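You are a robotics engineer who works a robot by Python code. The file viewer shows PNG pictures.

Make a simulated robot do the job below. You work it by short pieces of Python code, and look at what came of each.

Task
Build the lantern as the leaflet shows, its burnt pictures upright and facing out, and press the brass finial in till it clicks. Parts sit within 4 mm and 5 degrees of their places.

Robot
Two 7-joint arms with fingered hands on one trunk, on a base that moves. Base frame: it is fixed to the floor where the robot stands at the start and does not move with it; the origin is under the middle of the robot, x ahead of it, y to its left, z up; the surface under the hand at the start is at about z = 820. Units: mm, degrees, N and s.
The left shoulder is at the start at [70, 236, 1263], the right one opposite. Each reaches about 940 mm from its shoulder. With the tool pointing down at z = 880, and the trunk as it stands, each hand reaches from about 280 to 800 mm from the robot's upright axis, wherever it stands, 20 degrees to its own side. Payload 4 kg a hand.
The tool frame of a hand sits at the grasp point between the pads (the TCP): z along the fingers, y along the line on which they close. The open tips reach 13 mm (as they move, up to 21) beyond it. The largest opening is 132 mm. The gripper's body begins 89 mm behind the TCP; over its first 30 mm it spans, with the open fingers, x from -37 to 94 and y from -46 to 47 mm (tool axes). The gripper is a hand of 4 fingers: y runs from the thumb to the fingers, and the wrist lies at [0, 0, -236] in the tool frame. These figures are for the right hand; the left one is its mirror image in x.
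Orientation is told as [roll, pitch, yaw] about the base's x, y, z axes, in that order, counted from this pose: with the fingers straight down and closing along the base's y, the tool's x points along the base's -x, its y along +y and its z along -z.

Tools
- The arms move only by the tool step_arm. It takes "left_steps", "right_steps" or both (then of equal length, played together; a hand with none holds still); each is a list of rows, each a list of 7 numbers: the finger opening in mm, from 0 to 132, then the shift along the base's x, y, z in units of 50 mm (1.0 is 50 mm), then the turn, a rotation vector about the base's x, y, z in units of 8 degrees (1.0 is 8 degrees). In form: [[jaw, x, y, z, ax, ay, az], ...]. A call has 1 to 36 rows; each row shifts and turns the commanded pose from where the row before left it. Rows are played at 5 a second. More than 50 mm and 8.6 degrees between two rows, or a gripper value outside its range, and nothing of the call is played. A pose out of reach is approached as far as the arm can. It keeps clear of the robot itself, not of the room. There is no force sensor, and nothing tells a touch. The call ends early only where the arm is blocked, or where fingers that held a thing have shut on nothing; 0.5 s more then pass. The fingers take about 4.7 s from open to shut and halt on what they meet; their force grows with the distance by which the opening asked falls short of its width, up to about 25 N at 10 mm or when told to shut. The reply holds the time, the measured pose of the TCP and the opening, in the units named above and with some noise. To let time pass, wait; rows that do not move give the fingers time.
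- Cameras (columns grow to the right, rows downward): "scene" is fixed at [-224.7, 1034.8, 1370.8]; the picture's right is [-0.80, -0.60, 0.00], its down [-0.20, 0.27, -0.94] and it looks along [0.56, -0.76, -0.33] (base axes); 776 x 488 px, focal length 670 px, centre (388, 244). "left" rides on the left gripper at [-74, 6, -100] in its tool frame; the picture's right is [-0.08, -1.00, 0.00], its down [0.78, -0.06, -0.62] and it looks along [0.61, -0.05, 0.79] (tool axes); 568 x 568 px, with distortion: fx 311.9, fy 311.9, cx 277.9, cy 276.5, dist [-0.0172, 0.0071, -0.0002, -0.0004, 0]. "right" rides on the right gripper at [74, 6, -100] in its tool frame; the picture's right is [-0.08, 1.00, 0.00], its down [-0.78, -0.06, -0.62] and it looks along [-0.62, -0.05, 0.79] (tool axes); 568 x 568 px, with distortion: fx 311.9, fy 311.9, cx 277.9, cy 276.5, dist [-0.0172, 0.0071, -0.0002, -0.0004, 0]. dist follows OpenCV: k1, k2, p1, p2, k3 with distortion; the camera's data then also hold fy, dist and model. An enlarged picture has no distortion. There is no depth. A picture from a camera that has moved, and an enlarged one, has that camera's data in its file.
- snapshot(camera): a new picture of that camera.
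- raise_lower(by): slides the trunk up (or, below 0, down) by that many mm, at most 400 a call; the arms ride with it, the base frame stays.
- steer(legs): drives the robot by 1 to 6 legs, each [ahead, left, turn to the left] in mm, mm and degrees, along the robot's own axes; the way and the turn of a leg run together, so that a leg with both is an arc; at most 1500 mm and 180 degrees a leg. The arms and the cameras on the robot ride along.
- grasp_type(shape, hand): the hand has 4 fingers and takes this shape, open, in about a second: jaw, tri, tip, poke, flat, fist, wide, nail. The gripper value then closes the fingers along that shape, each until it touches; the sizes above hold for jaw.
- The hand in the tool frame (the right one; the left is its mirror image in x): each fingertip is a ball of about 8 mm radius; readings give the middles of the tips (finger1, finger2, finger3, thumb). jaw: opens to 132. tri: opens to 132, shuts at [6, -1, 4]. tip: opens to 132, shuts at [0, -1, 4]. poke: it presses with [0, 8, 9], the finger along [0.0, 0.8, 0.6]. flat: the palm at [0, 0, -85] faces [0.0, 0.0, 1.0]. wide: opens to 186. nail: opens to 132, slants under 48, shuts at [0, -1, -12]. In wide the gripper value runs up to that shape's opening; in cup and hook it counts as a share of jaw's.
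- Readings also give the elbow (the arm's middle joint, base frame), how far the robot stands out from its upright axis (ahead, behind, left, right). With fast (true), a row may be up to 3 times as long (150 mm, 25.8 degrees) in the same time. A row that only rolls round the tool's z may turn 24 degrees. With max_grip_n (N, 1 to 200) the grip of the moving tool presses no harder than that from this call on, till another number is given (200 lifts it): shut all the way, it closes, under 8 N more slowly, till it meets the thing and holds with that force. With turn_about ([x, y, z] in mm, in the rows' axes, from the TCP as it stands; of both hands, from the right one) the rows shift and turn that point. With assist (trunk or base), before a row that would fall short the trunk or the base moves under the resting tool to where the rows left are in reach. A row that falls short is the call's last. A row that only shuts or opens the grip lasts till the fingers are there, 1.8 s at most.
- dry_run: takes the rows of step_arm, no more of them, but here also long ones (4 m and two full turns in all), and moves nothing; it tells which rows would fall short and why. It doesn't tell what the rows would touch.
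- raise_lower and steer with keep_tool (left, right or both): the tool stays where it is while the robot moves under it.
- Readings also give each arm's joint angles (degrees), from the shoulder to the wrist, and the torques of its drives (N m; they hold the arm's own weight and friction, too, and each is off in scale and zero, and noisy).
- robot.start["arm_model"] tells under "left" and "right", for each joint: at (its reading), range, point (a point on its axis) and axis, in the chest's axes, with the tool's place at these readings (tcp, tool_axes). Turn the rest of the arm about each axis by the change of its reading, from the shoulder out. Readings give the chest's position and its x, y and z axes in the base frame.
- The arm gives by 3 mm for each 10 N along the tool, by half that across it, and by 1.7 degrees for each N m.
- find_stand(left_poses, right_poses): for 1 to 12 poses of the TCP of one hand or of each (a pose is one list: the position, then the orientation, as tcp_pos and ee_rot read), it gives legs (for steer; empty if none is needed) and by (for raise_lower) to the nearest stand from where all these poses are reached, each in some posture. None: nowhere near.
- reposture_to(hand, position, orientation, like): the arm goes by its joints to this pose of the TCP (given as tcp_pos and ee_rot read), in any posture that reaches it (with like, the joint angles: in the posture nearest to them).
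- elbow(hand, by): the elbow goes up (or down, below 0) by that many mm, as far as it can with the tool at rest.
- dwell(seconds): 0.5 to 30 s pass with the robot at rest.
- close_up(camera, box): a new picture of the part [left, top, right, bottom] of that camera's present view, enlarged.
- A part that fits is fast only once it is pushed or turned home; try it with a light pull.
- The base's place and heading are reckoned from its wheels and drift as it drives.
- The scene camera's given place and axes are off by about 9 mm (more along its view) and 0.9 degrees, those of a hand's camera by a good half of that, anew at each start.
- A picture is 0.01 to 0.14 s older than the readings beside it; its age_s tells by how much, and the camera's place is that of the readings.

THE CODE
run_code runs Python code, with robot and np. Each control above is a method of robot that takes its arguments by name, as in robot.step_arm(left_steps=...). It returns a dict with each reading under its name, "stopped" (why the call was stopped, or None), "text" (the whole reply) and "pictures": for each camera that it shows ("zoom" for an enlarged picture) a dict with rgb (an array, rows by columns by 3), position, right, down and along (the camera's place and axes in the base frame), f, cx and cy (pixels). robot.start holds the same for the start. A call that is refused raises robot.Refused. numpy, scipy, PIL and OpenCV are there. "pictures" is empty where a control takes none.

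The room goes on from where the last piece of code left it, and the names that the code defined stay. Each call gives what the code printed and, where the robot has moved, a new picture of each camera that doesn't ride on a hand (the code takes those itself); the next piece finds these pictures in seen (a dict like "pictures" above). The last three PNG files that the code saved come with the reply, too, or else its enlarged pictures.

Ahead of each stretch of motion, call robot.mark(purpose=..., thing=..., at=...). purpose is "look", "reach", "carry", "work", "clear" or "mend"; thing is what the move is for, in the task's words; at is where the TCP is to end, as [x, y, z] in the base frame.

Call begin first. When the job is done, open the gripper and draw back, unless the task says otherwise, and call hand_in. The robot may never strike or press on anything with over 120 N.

Request:
begin()

```text
The code runs in /workdir/runs/start0.
t: 0.0
left_tcp_pos: [484.2, 35.0, 1152.7]
left_ee_rot: [0.2, 0.1, 0.0]
left_finger_gap: 131.9
left_shape: jaw
left_fingertips: [[-23.0, 73.8, 4.5], [-0.5, 73.9, 4.4], [23.9, 74.0, 4.8], [0.3, -76.3, 3.7]]
left_joint angles: [133.6, 13.9, -110.9, 99.8, -73.6, 39.9, -96.1]
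left_joint torques: [19.82, 2.14, 4.9, -6.35, -0.13, -0.15, 0.13]
left_elbow: [324.8, 288.9, 1490.4]
right_tcp_pos: [446.4, -429.8, 1057.6]
right_ee_rot: [0.1, 0.1, 0.1]
right_finger_gap: 131.8
right_shape: jaw
right_fingertips: [[22.5, 74.5, 4.6], [0.4, 74.0, 4.8], [-23.0, 74.0, 4.1], [0.5, -75.3, 4.5]]
right_joint angles: [-21.9, 124.8, 17.6, 113.0, -68.9, 25.9, 40.1]
right_joint torques: [13.89, 12.36, 7.75, -3.26, 0.05, 0.02, -0.04]
right_elbow: [176.0, -514.9, 1442.6]
trunk travel left (down, up): [-742.0, 198.0]
robot x, y, heading: [-0.7, 2.3, -0.1]
stands out: [584.0, 288.0, 356.0, 602.0]
chest position: [4.5, -2.1, 1262.7]
chest axes: [[1.0, 0.0, -0.0031], [0.0, 1.0, 0.0014], [0.0031, -0.0014, 1.0]]
at 0 s; pictures: scene
```

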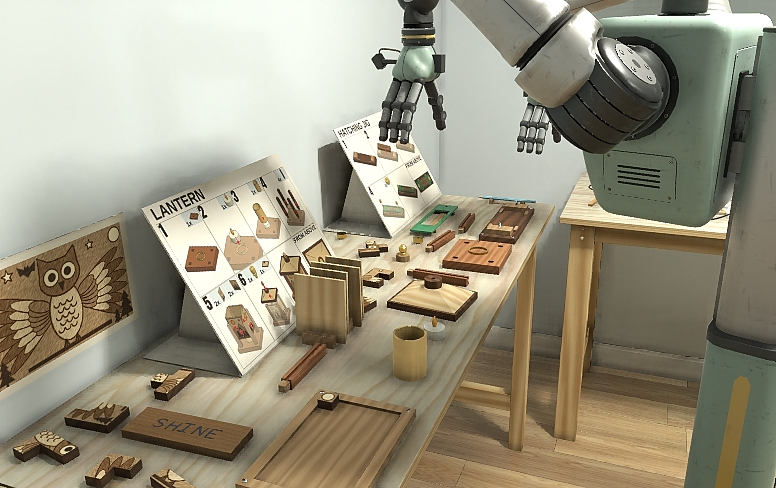

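```python
from PIL import Image
import json
def save(p, name):
    Image.fromarray(np.asarray(p['rgb']).astype(np.uint8)).save(name)
r = robot.close_up(camera="scene", box=[135,145,345,385])
print(r['text']); print(r['pictures'].keys())
save(r['pictures']['zoom'],'a.png')
r = robot.snapshot(camera="left"); L0=r['pictures']['left']; save(L0,'b.png')
r = robot.snapshot(camera="right"); R0=r['pictures']['right']; save(R0,'c.png')
print({k:v for k,v in L0.items() if k!='rgb'})
print(robot.start.keys())
print(robot.start['arm_model'])
```

```text
2.03 times; it has an f, cx and cy of its own
dict_keys(['zoom'])
{'position': array([ 558.4,   40.2, 1254.5]), 'right': array([ 0.0785, -0.9969, -0.0021]), 'down': array([-0.7837, -0.063 ,  0.6179]), 'along': array([-0.6161, -0.0469, -0.7863]), 'f': 311.9, 'cx': 277.9, 'cy': 276.5, 'fy': 311.9, 'dist': array([-0.0172,  0.0071, -0.0002, -0.0004,  0.    ]), 'model': 'radial', 'age_s': 0.075}
dict_keys(['stopped', 'text', 't', 'left_tcp_pos', 'left_ee_rot', 'left_finger_gap', 'left_shape', 'left_fingertips', 'left_joint angles', 'left_joint torques', 'left_elbow', 'right_tcp_pos', 'right_ee_rot', 'right_finger_gap', 'right_shape', 'right_fingertips', 'right_joint angles', 'right_joint torques', 'right_elbow', 'trunk travel left (down, up)', 'robot x, y, heading', 'stands out', 'chest position', 'chest axes', 'pictures', 'arm_model'])
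{'left': {'at': [133.61, 13.9, -110.86, 99.85, -73.6, 39.86, -96.06], 'range': [[-66.0, 170.0], [-23.0, 147.0], [-147.0, 147.0], [2.0, 144.0], [-84.0, 84.0], [-115.0, 115.0], [-172.0, 172.0]], 'point': [[66.1, 164.0, 0.3], [66.1, 237.3, 0.2], [139.1, 262.4, 70.1], [322.3, 292.6, 230.2], [425.3, 33.2, 190.5], [475.6, 38.4, 130.5], [475.9, 38.3, 75.5]], 'axis': [[0.0, -1.0, 0.0014], [-0.6919, 0.001, 0.722], [-0.7008, -0.2412, -0.6713], [0.5849, 0.3446, -0.7343], [-0.7603, -0.0825, -0.6443], [-0.106, 0.9944, -0.0022], [-0.0046, 0.0018, 1.0]], 'slides': [False, False, False, False, False, False, False], 'tcp': [476.7, 38.0, -105.8], 'tool_axes': [[-1.0, -0.0004, -0.0046], [-0.0004, 1.0, -0.0018], [0.0046, -0.0018, -1.0]]}, 'right': {'at': [-21.9, 124.83, 17.61, 112.99, -68.9, 25.94, 40.06], 'range': [[-66.0, 170.0], [-23.0, 147.0], [-147.0, 147.0], [2.0, 144.0], [-84.0, 84.0], [-115.0, 115.0], [-172.0, 172.0]], 'point': [[66.1, -160.5, 0.7], [66.1, -233.7, 0.8], [88.1, -319.2, 56.2], [170.2, -513.2, 181.7], [417.2, -400.5, 105.8], [439.7, -426.9, 35.4], [439.9, -427.0, -19.6]], 'axis': [[0.0, -1.0, 0.0014], [-0.929, 0.0005, 0.3701], [0.2113, -0.8201, 0.5317], [0.0084, 0.5455, 0.8381], [0.5763, -0.6875, 0.4417], [0.7654, 0.6435, 0.0029], [0.0053, -0.0018, -1.0]], 'slides': [False, False, False, False, False, False, False], 'tcp': [440.9, -427.3, -200.9], 'tool_axes': [[-1.0, 0.0001, -0.0053], [0.0001, 1.0, -0.0018], [0.0053, -0.0018, -1.0]]}}
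at 0 s; pictures: a.png, b.png, c.png
```

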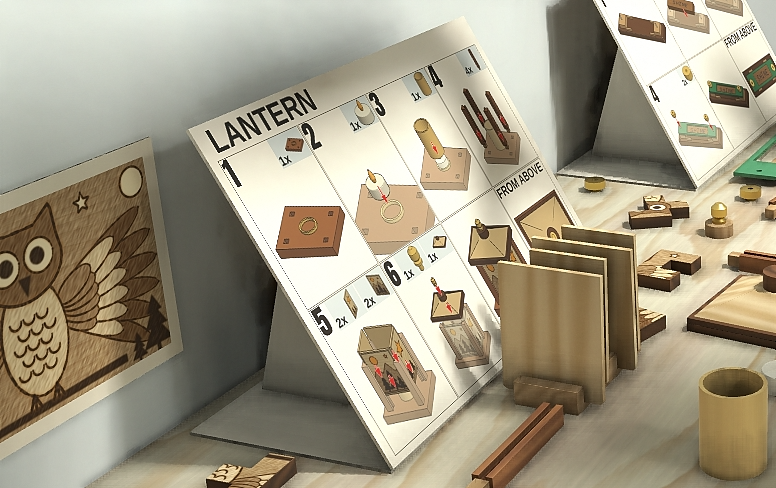

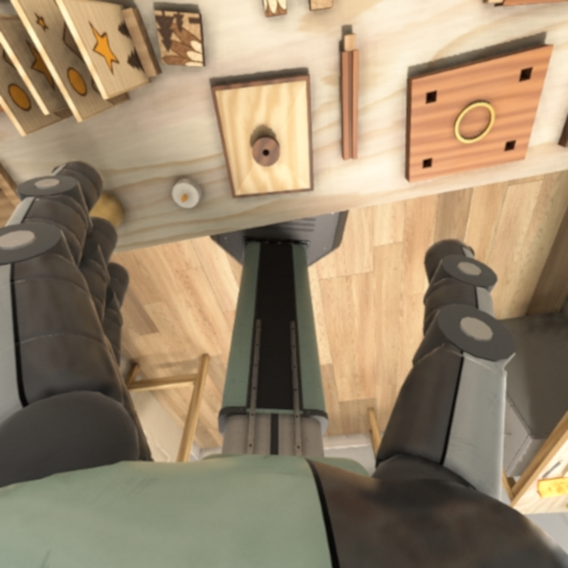

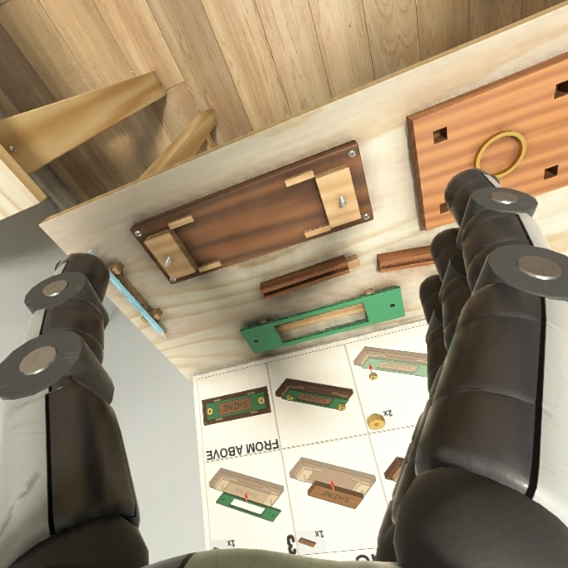

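```python
def zoom(cam, box, name):
    r = robot.close_up(camera=cam, box=box)
    p = r['pictures']['zoom']; save(p,name); return p
zoom('scene',[150,170,260,280],'a.png')
zoom('scene',[220,160,330,270],'b.png')
zoom('scene',[195,255,305,365],'c.png')
```

```text
at 0 s; pictures: a.png, b.png, c.png
```

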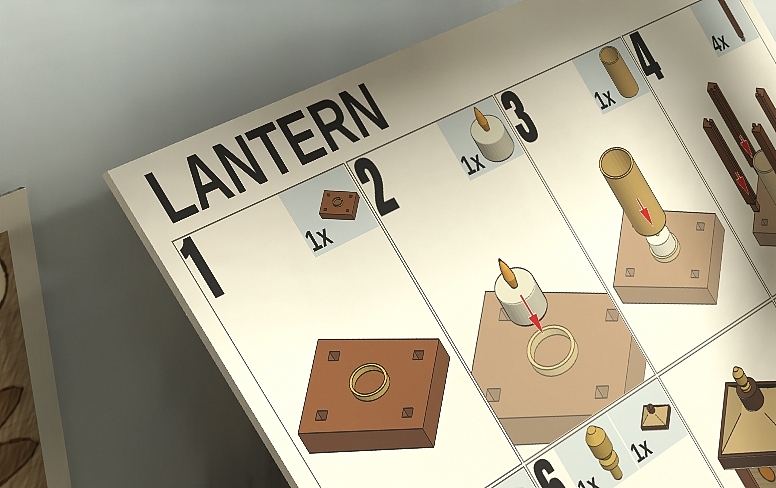

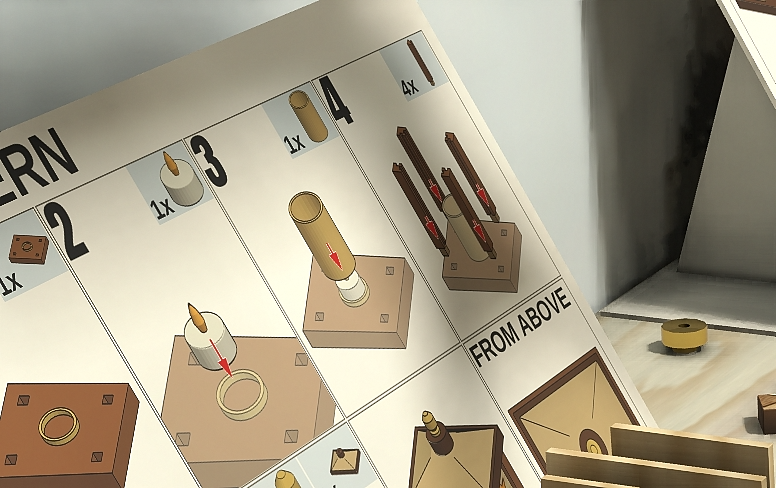

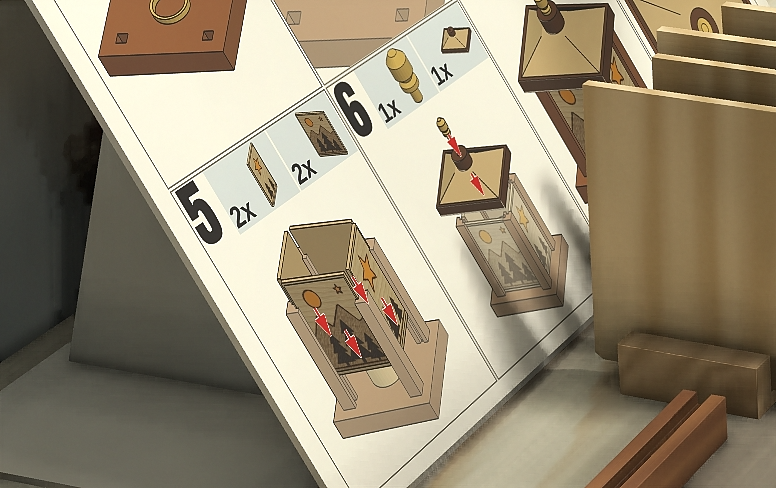

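```python
zoom('scene',[265,235,465,400],'a.png')
zoom('scene',[375,195,545,315],'b.png')
zoom('scene',[325,215,455,310],'c.png')
```

```text
at 0 s; pictures: a.png, b.png, c.png
```

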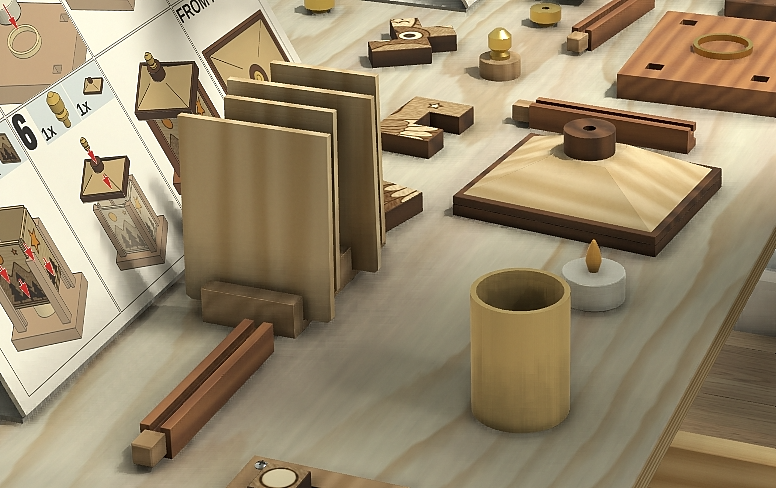

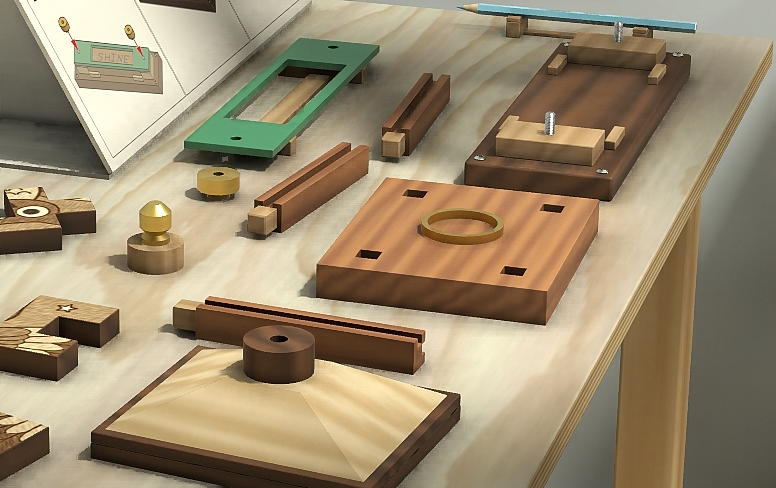

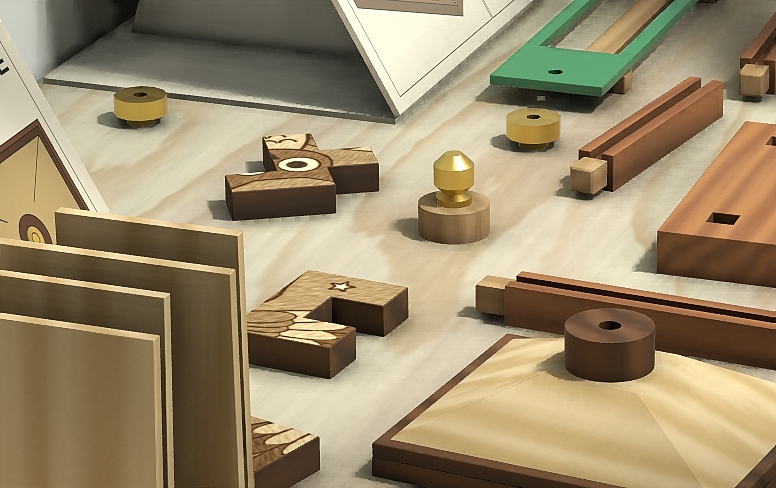

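```python
zoom('left',[0,0,220,220],'a.png')
zoom('left',[160,10,380,230],'b.png')
zoom('left',[368,0,568,200],'c.png')
```

```text
at 0 s; pictures: a.png, b.png, c.png
```

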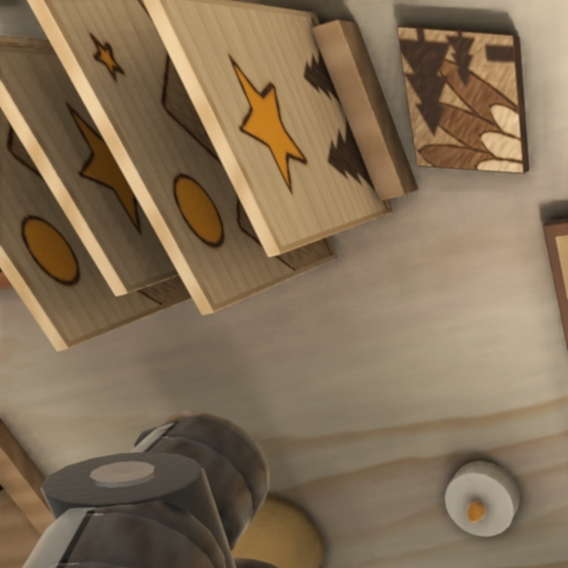

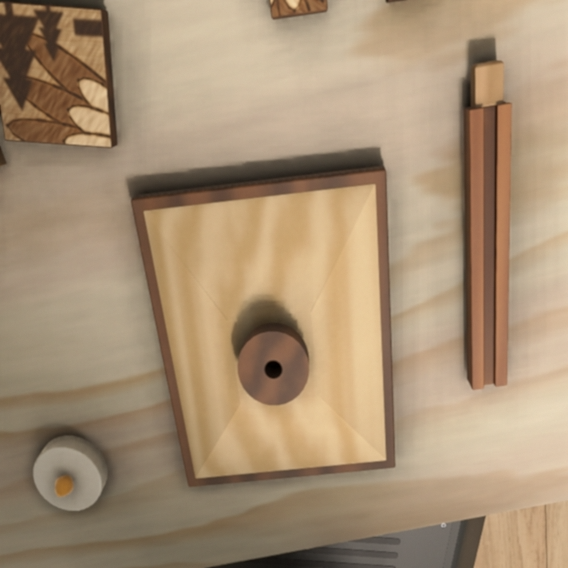

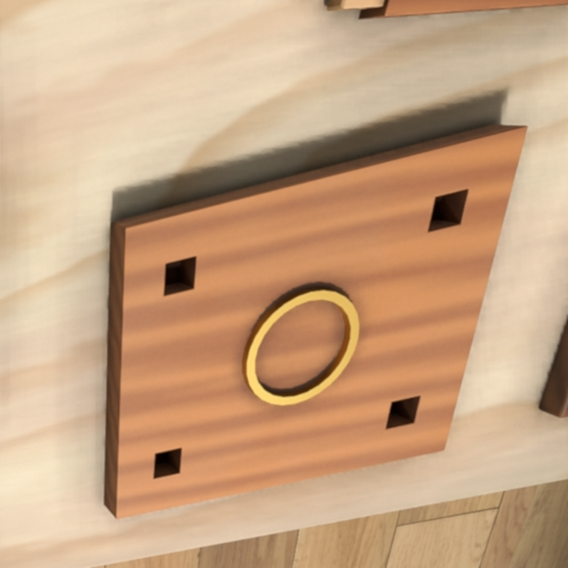

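```python
import cv2
from scipy.spatial.transform import Rotation as Rot
def camR(p): return np.array([p['right'],p['down'],p['along']],float)
def Kof(p): return np.array([[p['f'],0,p['cx']],[0,p.get('fy',p['f']),p['cy']],[0,0,1.]])
def distof(p):
    d=p.get('dist',None)
    return np.zeros(5) if d is None else np.array(d,float)
def ray(p,u,v):
    n=cv2.undistortPoints(np.array([[[u,v]]],float),Kof(p),distof(p))[0,0]
    d=camR(p).T@np.array([n[0],n[1],1.]); return np.array(p['position'],float), d/np.linalg.norm(d)
def proj(p,X):
    X=np.atleast_2d(np.array(X,float)); c=(X-np.array(p['position']))@camR(p).T
    x=c[:,0]/c[:,2]; y=c[:,1]/c[:,2]; k1,k2,p1,p2,k3=distof(p); r2=x*x+y*y
    s=1+k1*r2+k2*r2*r2+k3*r2**3
    xd=x*s+2*p1*x*y+p2*(r2+2*x*x); yd=y*s+p1*(r2+2*y*y)+2*p2*x*y
    K=Kof(p); uv=np.stack([K[0,0]*xd+K[0,2],K[1,1]*yd+K[1,2]],1)
    uv[c[:,2]<=1]=-1e5
    return uv
def onz(p,u,v,z):
    o,d=ray(p,u,v); return o+d*(z-o[2])/d[2]
def tri(*obs):
    A=np.zeros((3,3)); b=np.zeros(3); rs=[]
    for p,u,v in obs:
        o,d=ray(p,u,v); M=np.eye(3)-np.outer(d,d); A+=M; b+=M@o; rs.append((o,M))
    X=np.linalg.solve(A,b); return X,[float(np.linalg.norm(M@(X-o))) for o,M in rs]
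def ortho(p,z,x0,x1,y0,y1,s=1.0,grid=50,name=None):
    # picture: up = +x, left = +y
    xs=np.arange(x1,x0,-1/s); ys=np.arange(y1,y0,-1/s)
    Y,X=np.meshgrid(ys,xs); P=np.stack([X.ravel(),Y.ravel(),np.full(X.size,z)],1)
    uv=proj(p,P).reshape(X.shape+(2,)).astype(np.float32)
    im=cv2.remap(np.asarray(p['rgb']).astype(np.uint8),uv[...,0],uv[...,1],cv2.INTER_CUBIC)
    if grid:
        for gx in np.arange(np.ceil(x0/grid)*grid,x1,grid):
            r=int(round((x1-gx)*s)); cv2.line(im,(0,r),(8,r),(0,0,255),1); cv2.putText(im,str(int(gx)),(10,r+4),0,0.4,(0,0,255),1)
            for gy in np.arange(np.ceil(y0/grid)*grid,y1,grid):
                c=int(round((y1-gy)*s)); cv2.drawMarker(im,(c,r),(0,0,255),cv2.MARKER_CROSS,5)
        for gy in np.arange(np.ceil(y0/grid)*grid,y1,grid):
            c=int(round((y1-gy)*s)); cv2.putText(im,str(int(gy)),(c-12,12),0,0.4,(0,0,255),1)
    if name: Image.fromarray(im).save(name)
    return im
np.set_printoptions(precision=2,suppress=True,linewidth=150)
S0=robot.snapshot(camera='scene')['pictures']['scene']
z=zoom('scene',[265,235,465,400],'x.png'); print({k:v for k,v in z.items() if k!='rgb'})
z=zoom('left',[368,0,568,200],'x.png'); print({k:v for k,v in z.items() if k!='rgb'})
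ortho(S0,820,150,850,-750,650,0.9,100,'a.png');ortho(L0,820,150,850,-750,650,0.9,100,'b.png');ortho(R0,820,150,850,-750,650,0.9,100,'c.png')
```

```text
{'position': array([-224.7, 1034.8, 1370.8]), 'right': array([-0.8, -0.6,  0. ]), 'down': array([-0.2 ,  0.27, -0.94]), 'along': array([ 0.56, -0.76, -0.33]), 'f': 1982.7, 'cx': 456.0, 'cy': 26.6, 'age_s': 0.101}
{'position': array([ 558.4,   40.2, 1254.5]), 'right': array([ 0.08, -1.  , -0.  ]), 'down': array([-0.78, -0.06,  0.62]), 'along': array([-0.62, -0.05, -0.79]), 'f': 872.2, 'cx': -252.6, 'cy': 781.7, 'age_s': 0.075}
at 0 s; pictures: a.png, b.png, c.png
```

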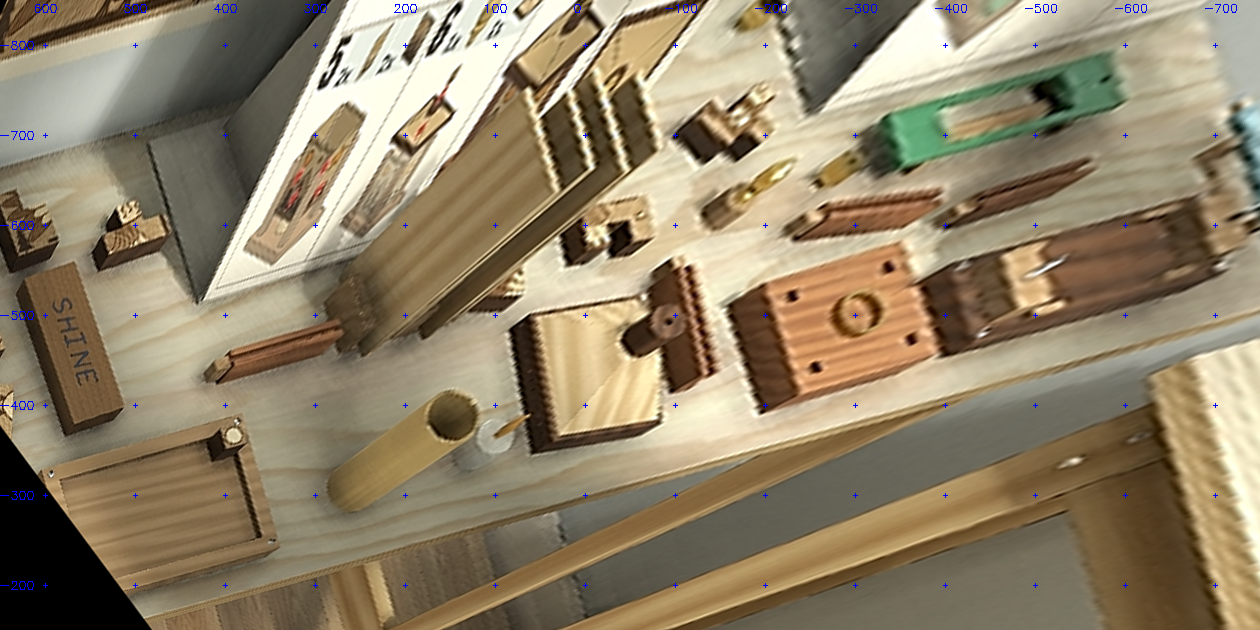

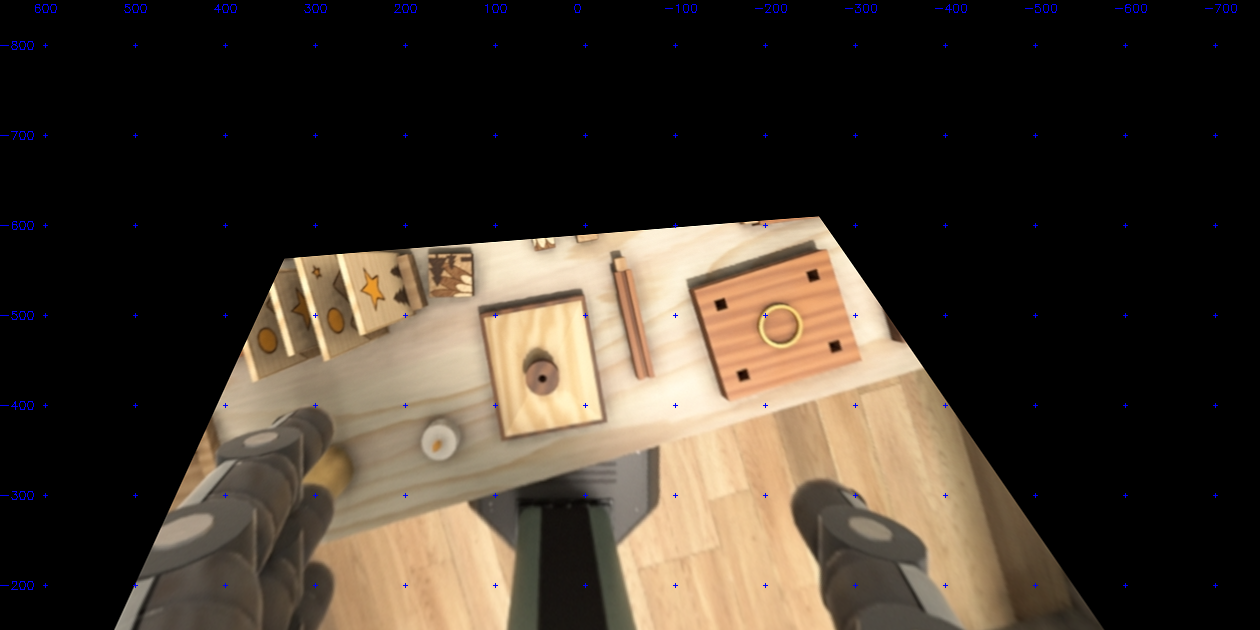

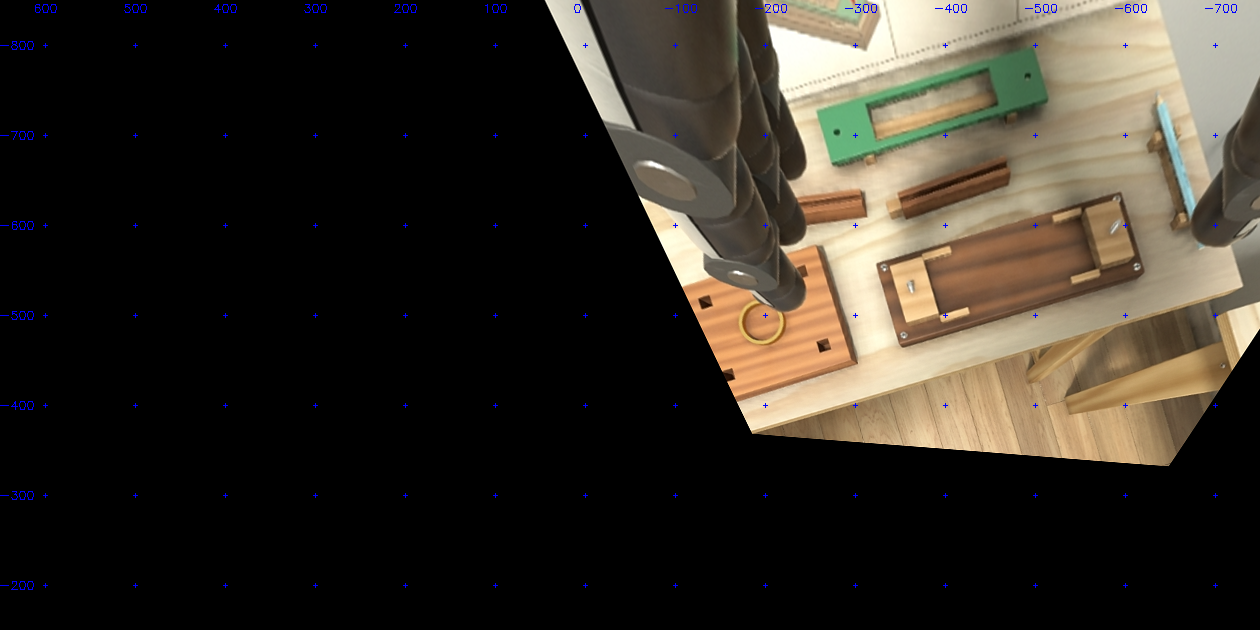

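```python
ZR1=zoom('right',[388,50,568,230],'a.png')
ZR2=zoom('right',[250,200,450,400],'b.png')
ZR3=zoom('right',[250,220,370,340],'c.png')
```

```text
at 0 s; pictures: a.png, b.png, c.png
```

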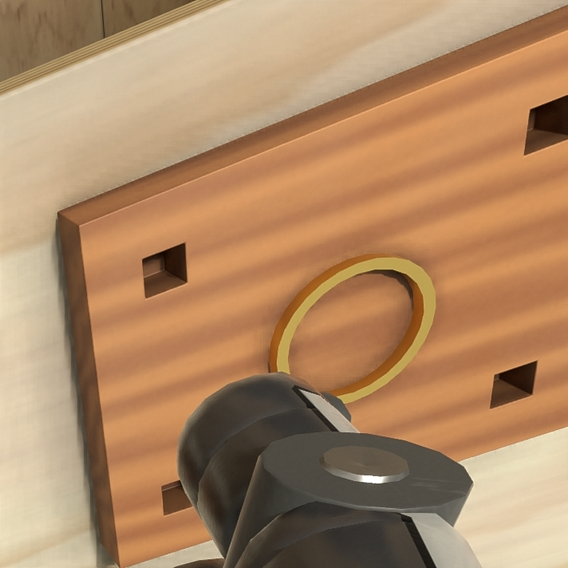

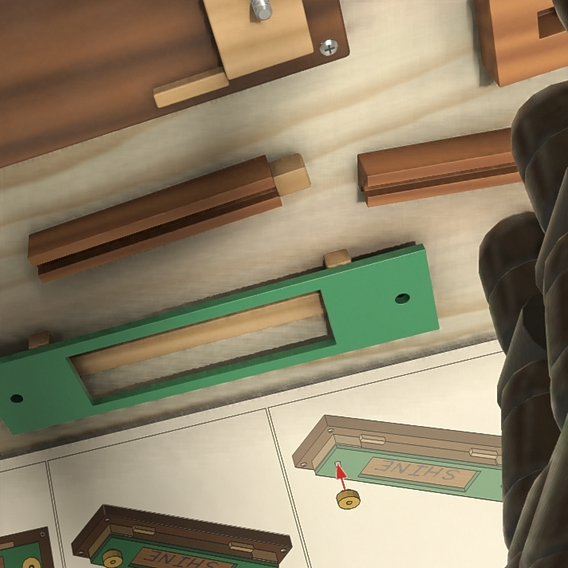

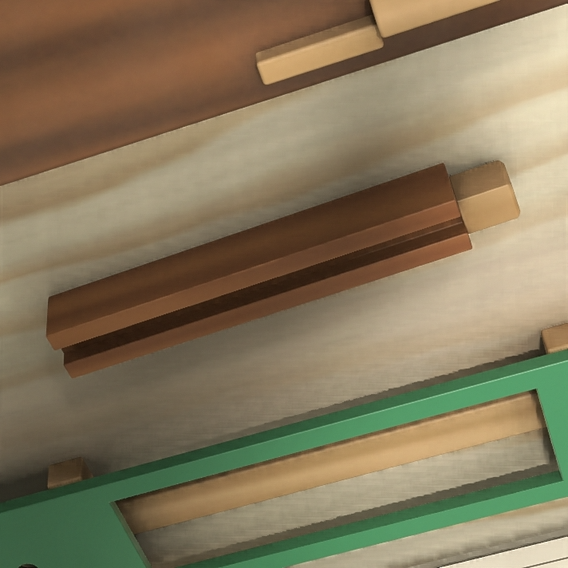

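```python
ZS1=zoom('scene',[265,335,355,397],'a.png')
ZS2=zoom('scene',[400,250,490,300],'b.png')
ZS3=zoom('scene',[412,205,492,260],'c.png')
```

```text
at 0 s; pictures: a.png, b.png, c.png
```

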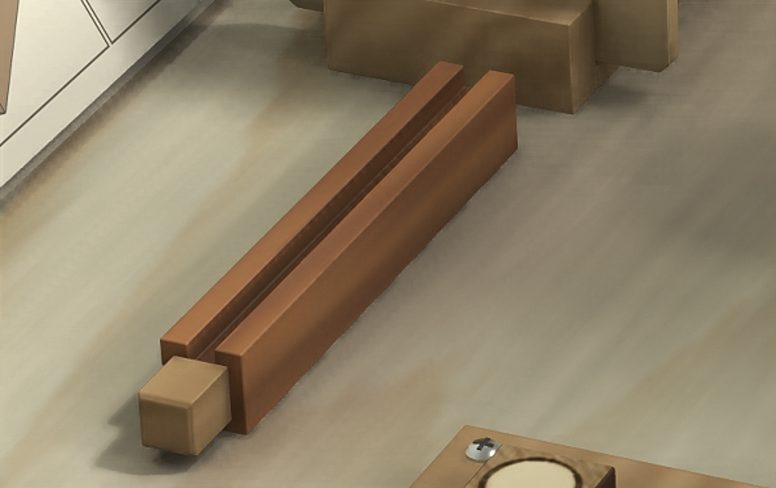

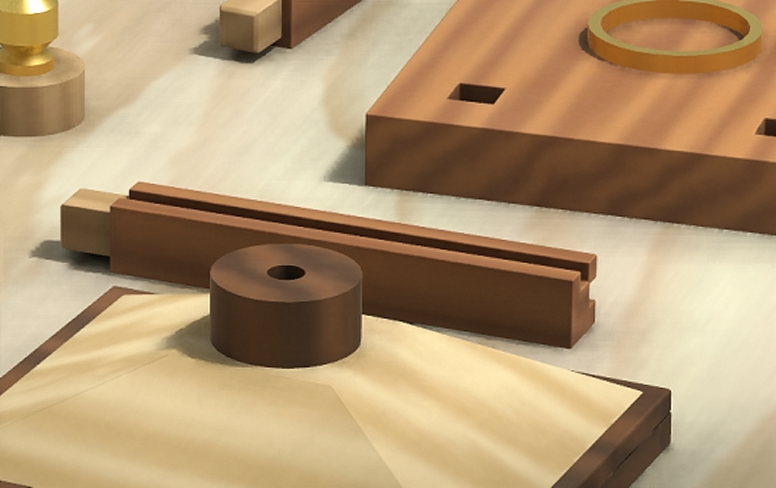

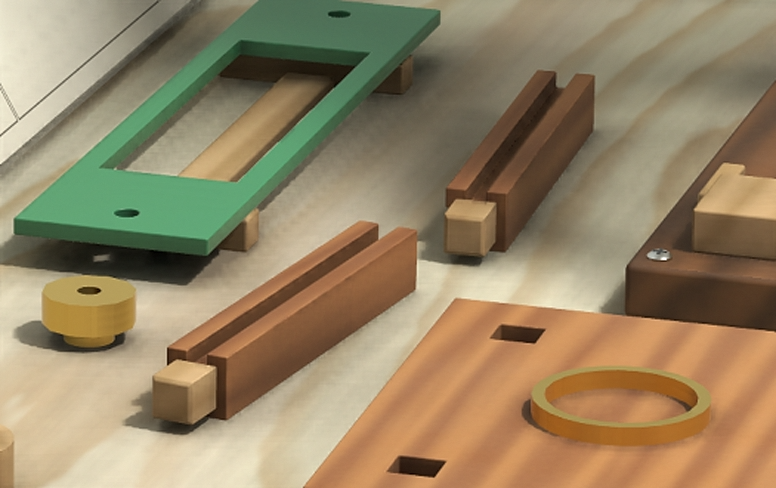

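```python
ZL1=zoom('left',[0,0,220,220],'x.png')
ZL2=zoom('left',[160,10,380,230],'x.png')
ZL3=zoom('left',[368,0,568,200],'x.png')
ZS4=zoom('scene',[435,230,520,280],'a.png')
ZS5=zoom('scene',[380,268,485,345],'b.png')
ZS6=zoom('scene',[285,248,385,352],'c.png')
```

```text
at 0 s; pictures: a.png, b.png, c.png
```

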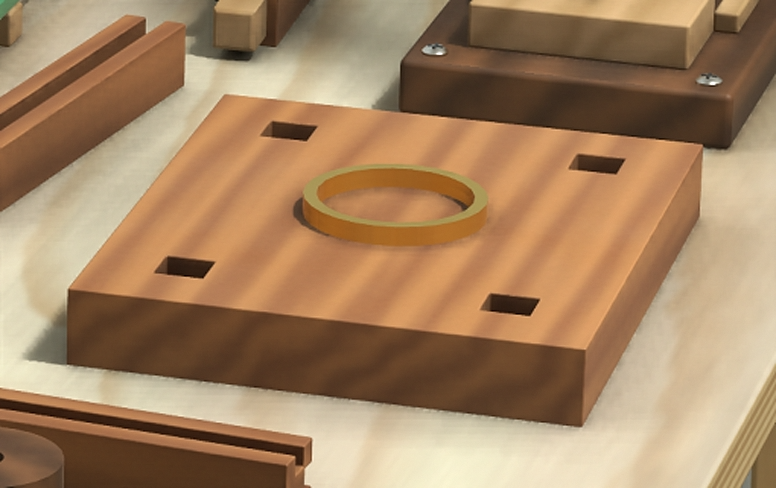

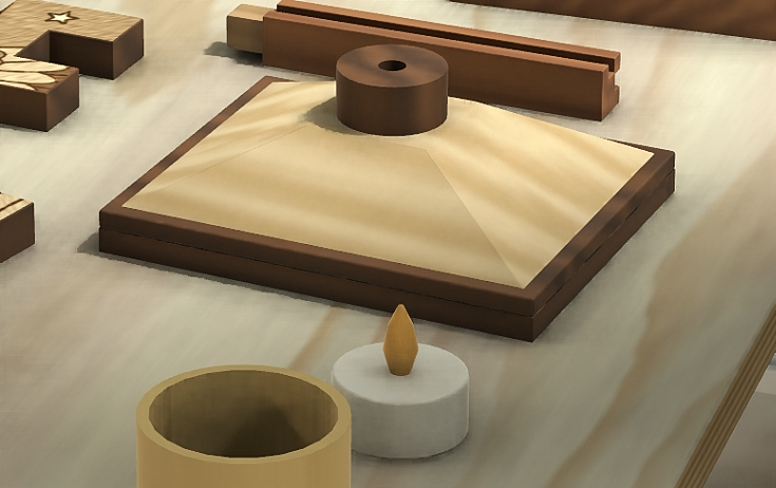

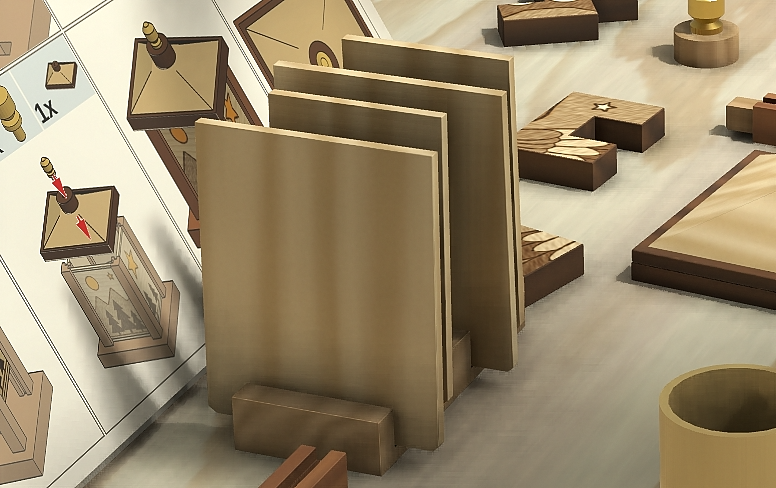

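```python
R_REF=np.diag([-1.,1,-1])
def toolR(rpy): return Rot.from_euler('xyz',rpy,degrees=True).as_matrix()@R_REF
def rpy_of(R): return Rot.from_matrix(R@R_REF.T).as_euler('xyz',degrees=True)
def pose(r,h): return np.array(r[h+'_tcp_pos'],float), toolR(r[h+'_ee_rot'])
def tips(r,h):
    p,R=pose(r,h); return p+np.array(r[h+'_fingertips'])@R.T
def overlay(p,name,pts=(),segs=(),circles=(),col=(255,0,0),up=1):
    im=np.asarray(p['rgb']).astype(np.uint8).copy()
    if up!=1: im=cv2.resize(im,None,fx=up,fy=up,interpolation=cv2.INTER_CUBIC)
    f=lambda q:(int(round(((q[0]+.5)*up-.5)*16)),int(round(((q[1]+.5)*up-.5)*16)))
    for X in pts:
        q=proj(p,X)[0]
        if abs(q).max()<1e4: cv2.circle(im,f(q),32,col,1,cv2.LINE_AA,4)
    for s in segs:
        a,b=np.array(s[0],float),np.array(s[1],float); c=s[2] if len(s)>2 else col
        q=proj(p,np.linspace(a,b,6))
        if abs(q).max()<2e4:
            for i in range(5): cv2.line(im,f(q[i]),f(q[i+1]),c,1,cv2.LINE_AA,4)
    for X,r in circles:
        d=np.array(X)-p['position']; d/=np.linalg.norm(d); a=np.cross(d,[0.3,0.2,1]); a/=np.linalg.norm(a); b=np.cross(d,a)
        q=proj(p,[np.array(X)+r*(a*np.cos(t)+b*np.sin(t)) for t in np.linspace(0,2*np.pi,40)])
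        if abs(q).max()<1e4:
            for i in range(39): cv2.line(im,f(q[i]),f(q[i+1]),col,1,cv2.LINE_AA,4)
    Image.fromarray(im).save(name); return im
ZH1=zoom('scene',[350,15,480,150],'x.png'); overlay(ZH1,'a.png',circles=[(t,8) for t in tips(robot.start,'left')],up=2)
ZH2=zoom('scene',[500,90,590,160],'x.png'); overlay(ZH2,'b.png',circles=[(t,8) for t in tips(robot.start,'right')])
a=overlay(L0,'x.png',circles=[(t,8) for t in tips(robot.start,'left')]);b=overlay(R0,'x.png',circles=[(t,8) for t in tips(robot.start,'right')])
Image.fromarray(np.hstack([a,b])).save('c.png')
r=robot.snapshot(camera='left'); print(r.keys()); print(r['text'])
```

```text
dict_keys(['stopped', 'text', 'taken', 'pictures'])
taken
at 0 s; pictures: b.png, x.png, c.png
```

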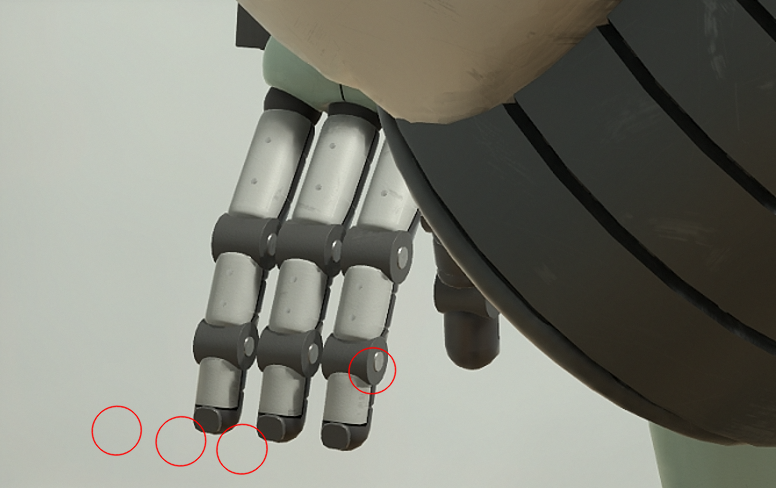

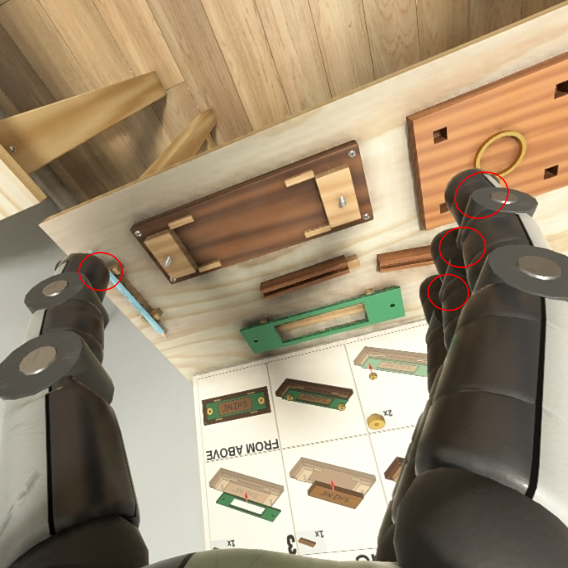

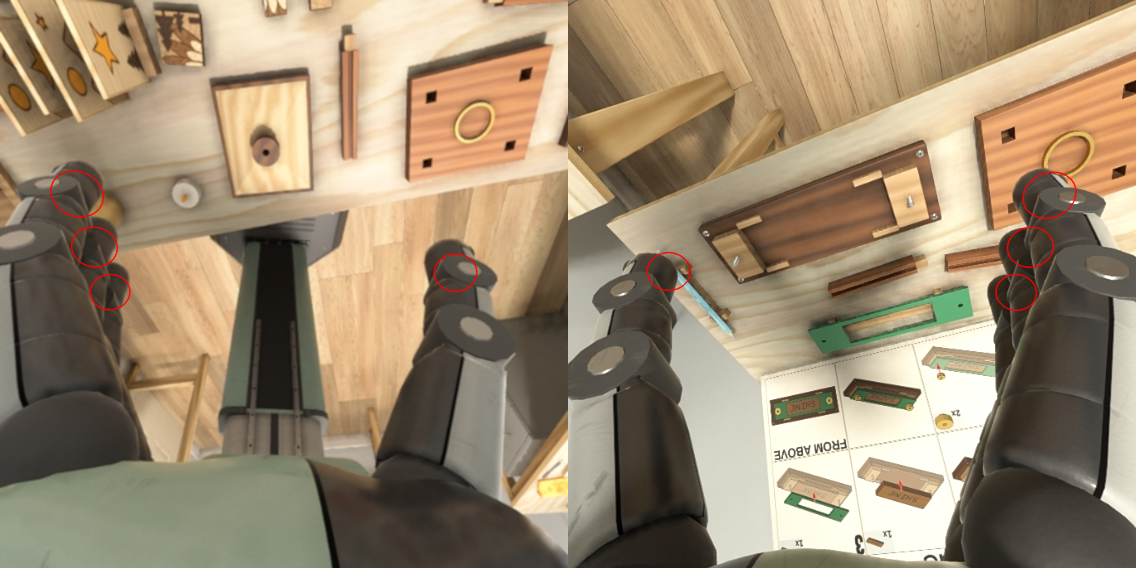

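View /workdir/runs/start0/a.png

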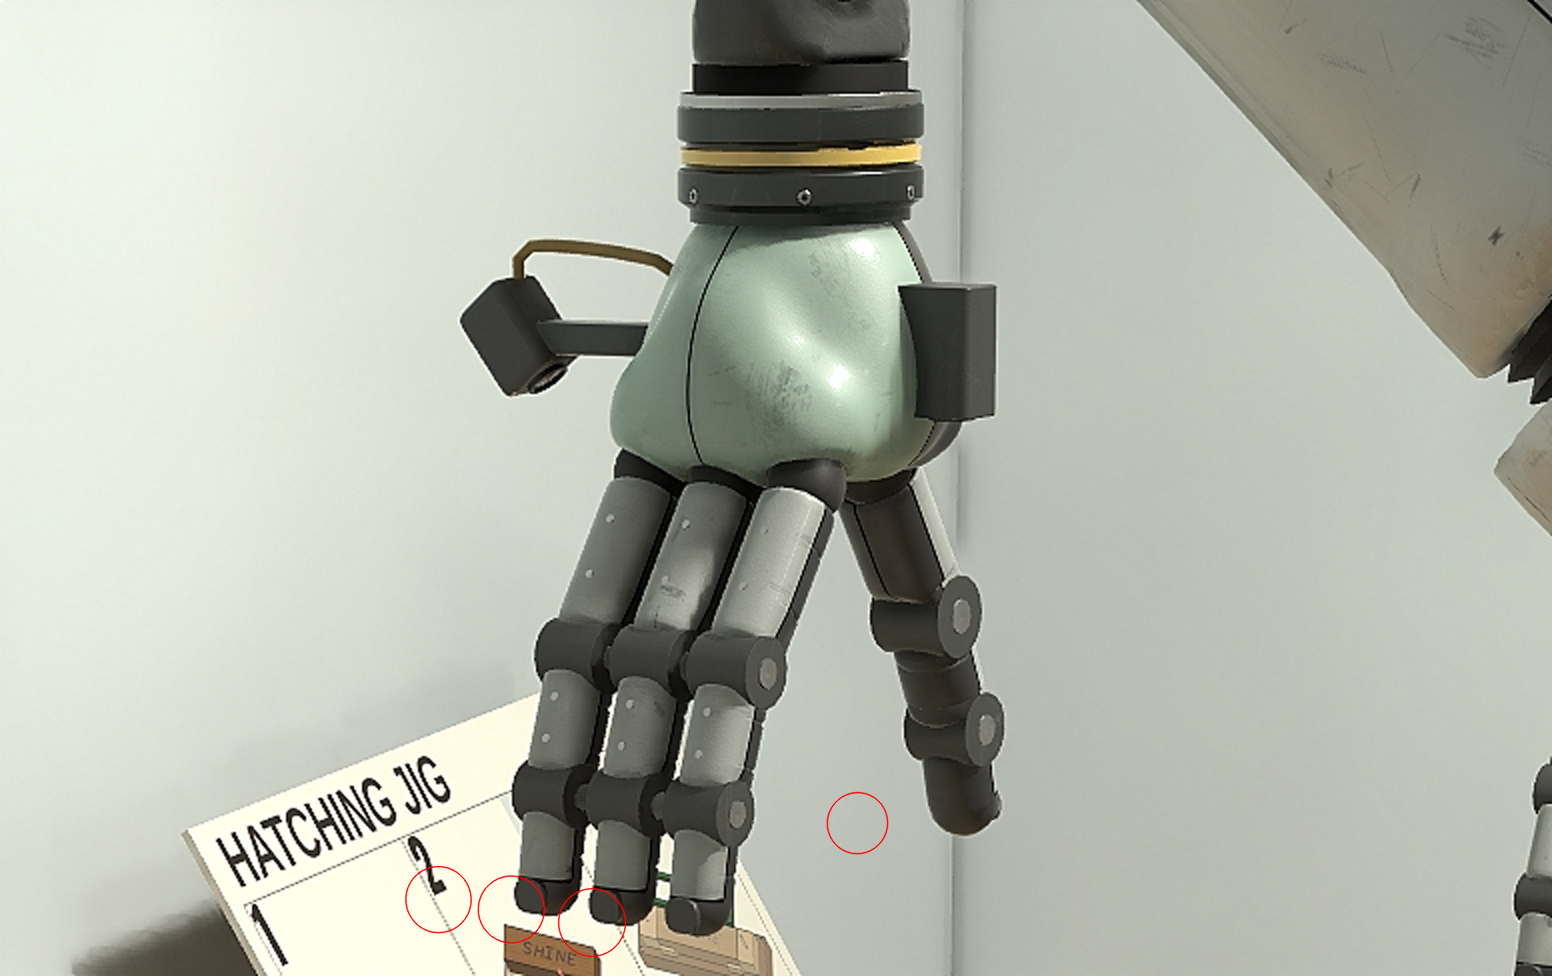

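```python
ZLa=zoom('left',[20,140,120,240],'x.png'); ZLb=zoom('left',[400,220,500,320],'x.png')
ZRa=zoom('right',[430,150,530,250],'x.png'); ZRb=zoom('right',[40,230,140,330],'x.png')
Image.fromarray(np.hstack([ZLa['rgb'],ZLb['rgb']]).astype(np.uint8)).save('a.png')
Image.fromarray(np.hstack([ZRa['rgb'],ZRb['rgb']]).astype(np.uint8)).save('b.png')
import os; os.remove('x.png')
for h,P in (('left',L0),('right',R0)):
    p,R=pose(robot.start,h); print(R.T@(P['position']-p), camR(P)@R)
for i in range(4):
    q=robot.snapshot(camera='left')['pictures']['left']; print(q['position'],q['right']*100,q['along']*100)
```

```text
[ -74.02    5.56 -101.91] [[-0.08 -1.   -0.  ]
 [ 0.78 -0.06 -0.62]
 [ 0.61 -0.05  0.79]]
[  73.67    5.9  -100.66] [[-0.08  1.   -0.  ]
 [-0.78 -0.06 -0.62]
 [-0.61 -0.05  0.79]]
[ 558.4   40.2 1254.5] [  7.85 -99.69  -0.21] [-61.61  -4.69 -78.63]
[ 558.4   40.2 1254.5] [  7.85 -99.69  -0.21] [-61.61  -4.69 -78.63]
[ 558.4   40.2 1254.5] [  7.85 -99.69  -0.21] [-61.61  -4.69 -78.63]
[ 558.4   40.2 1254.5] [  7.85 -99.69  -0.21] [-61.61  -4.69 -78.63]
at 0 s; pictures: a.png, b.png
```

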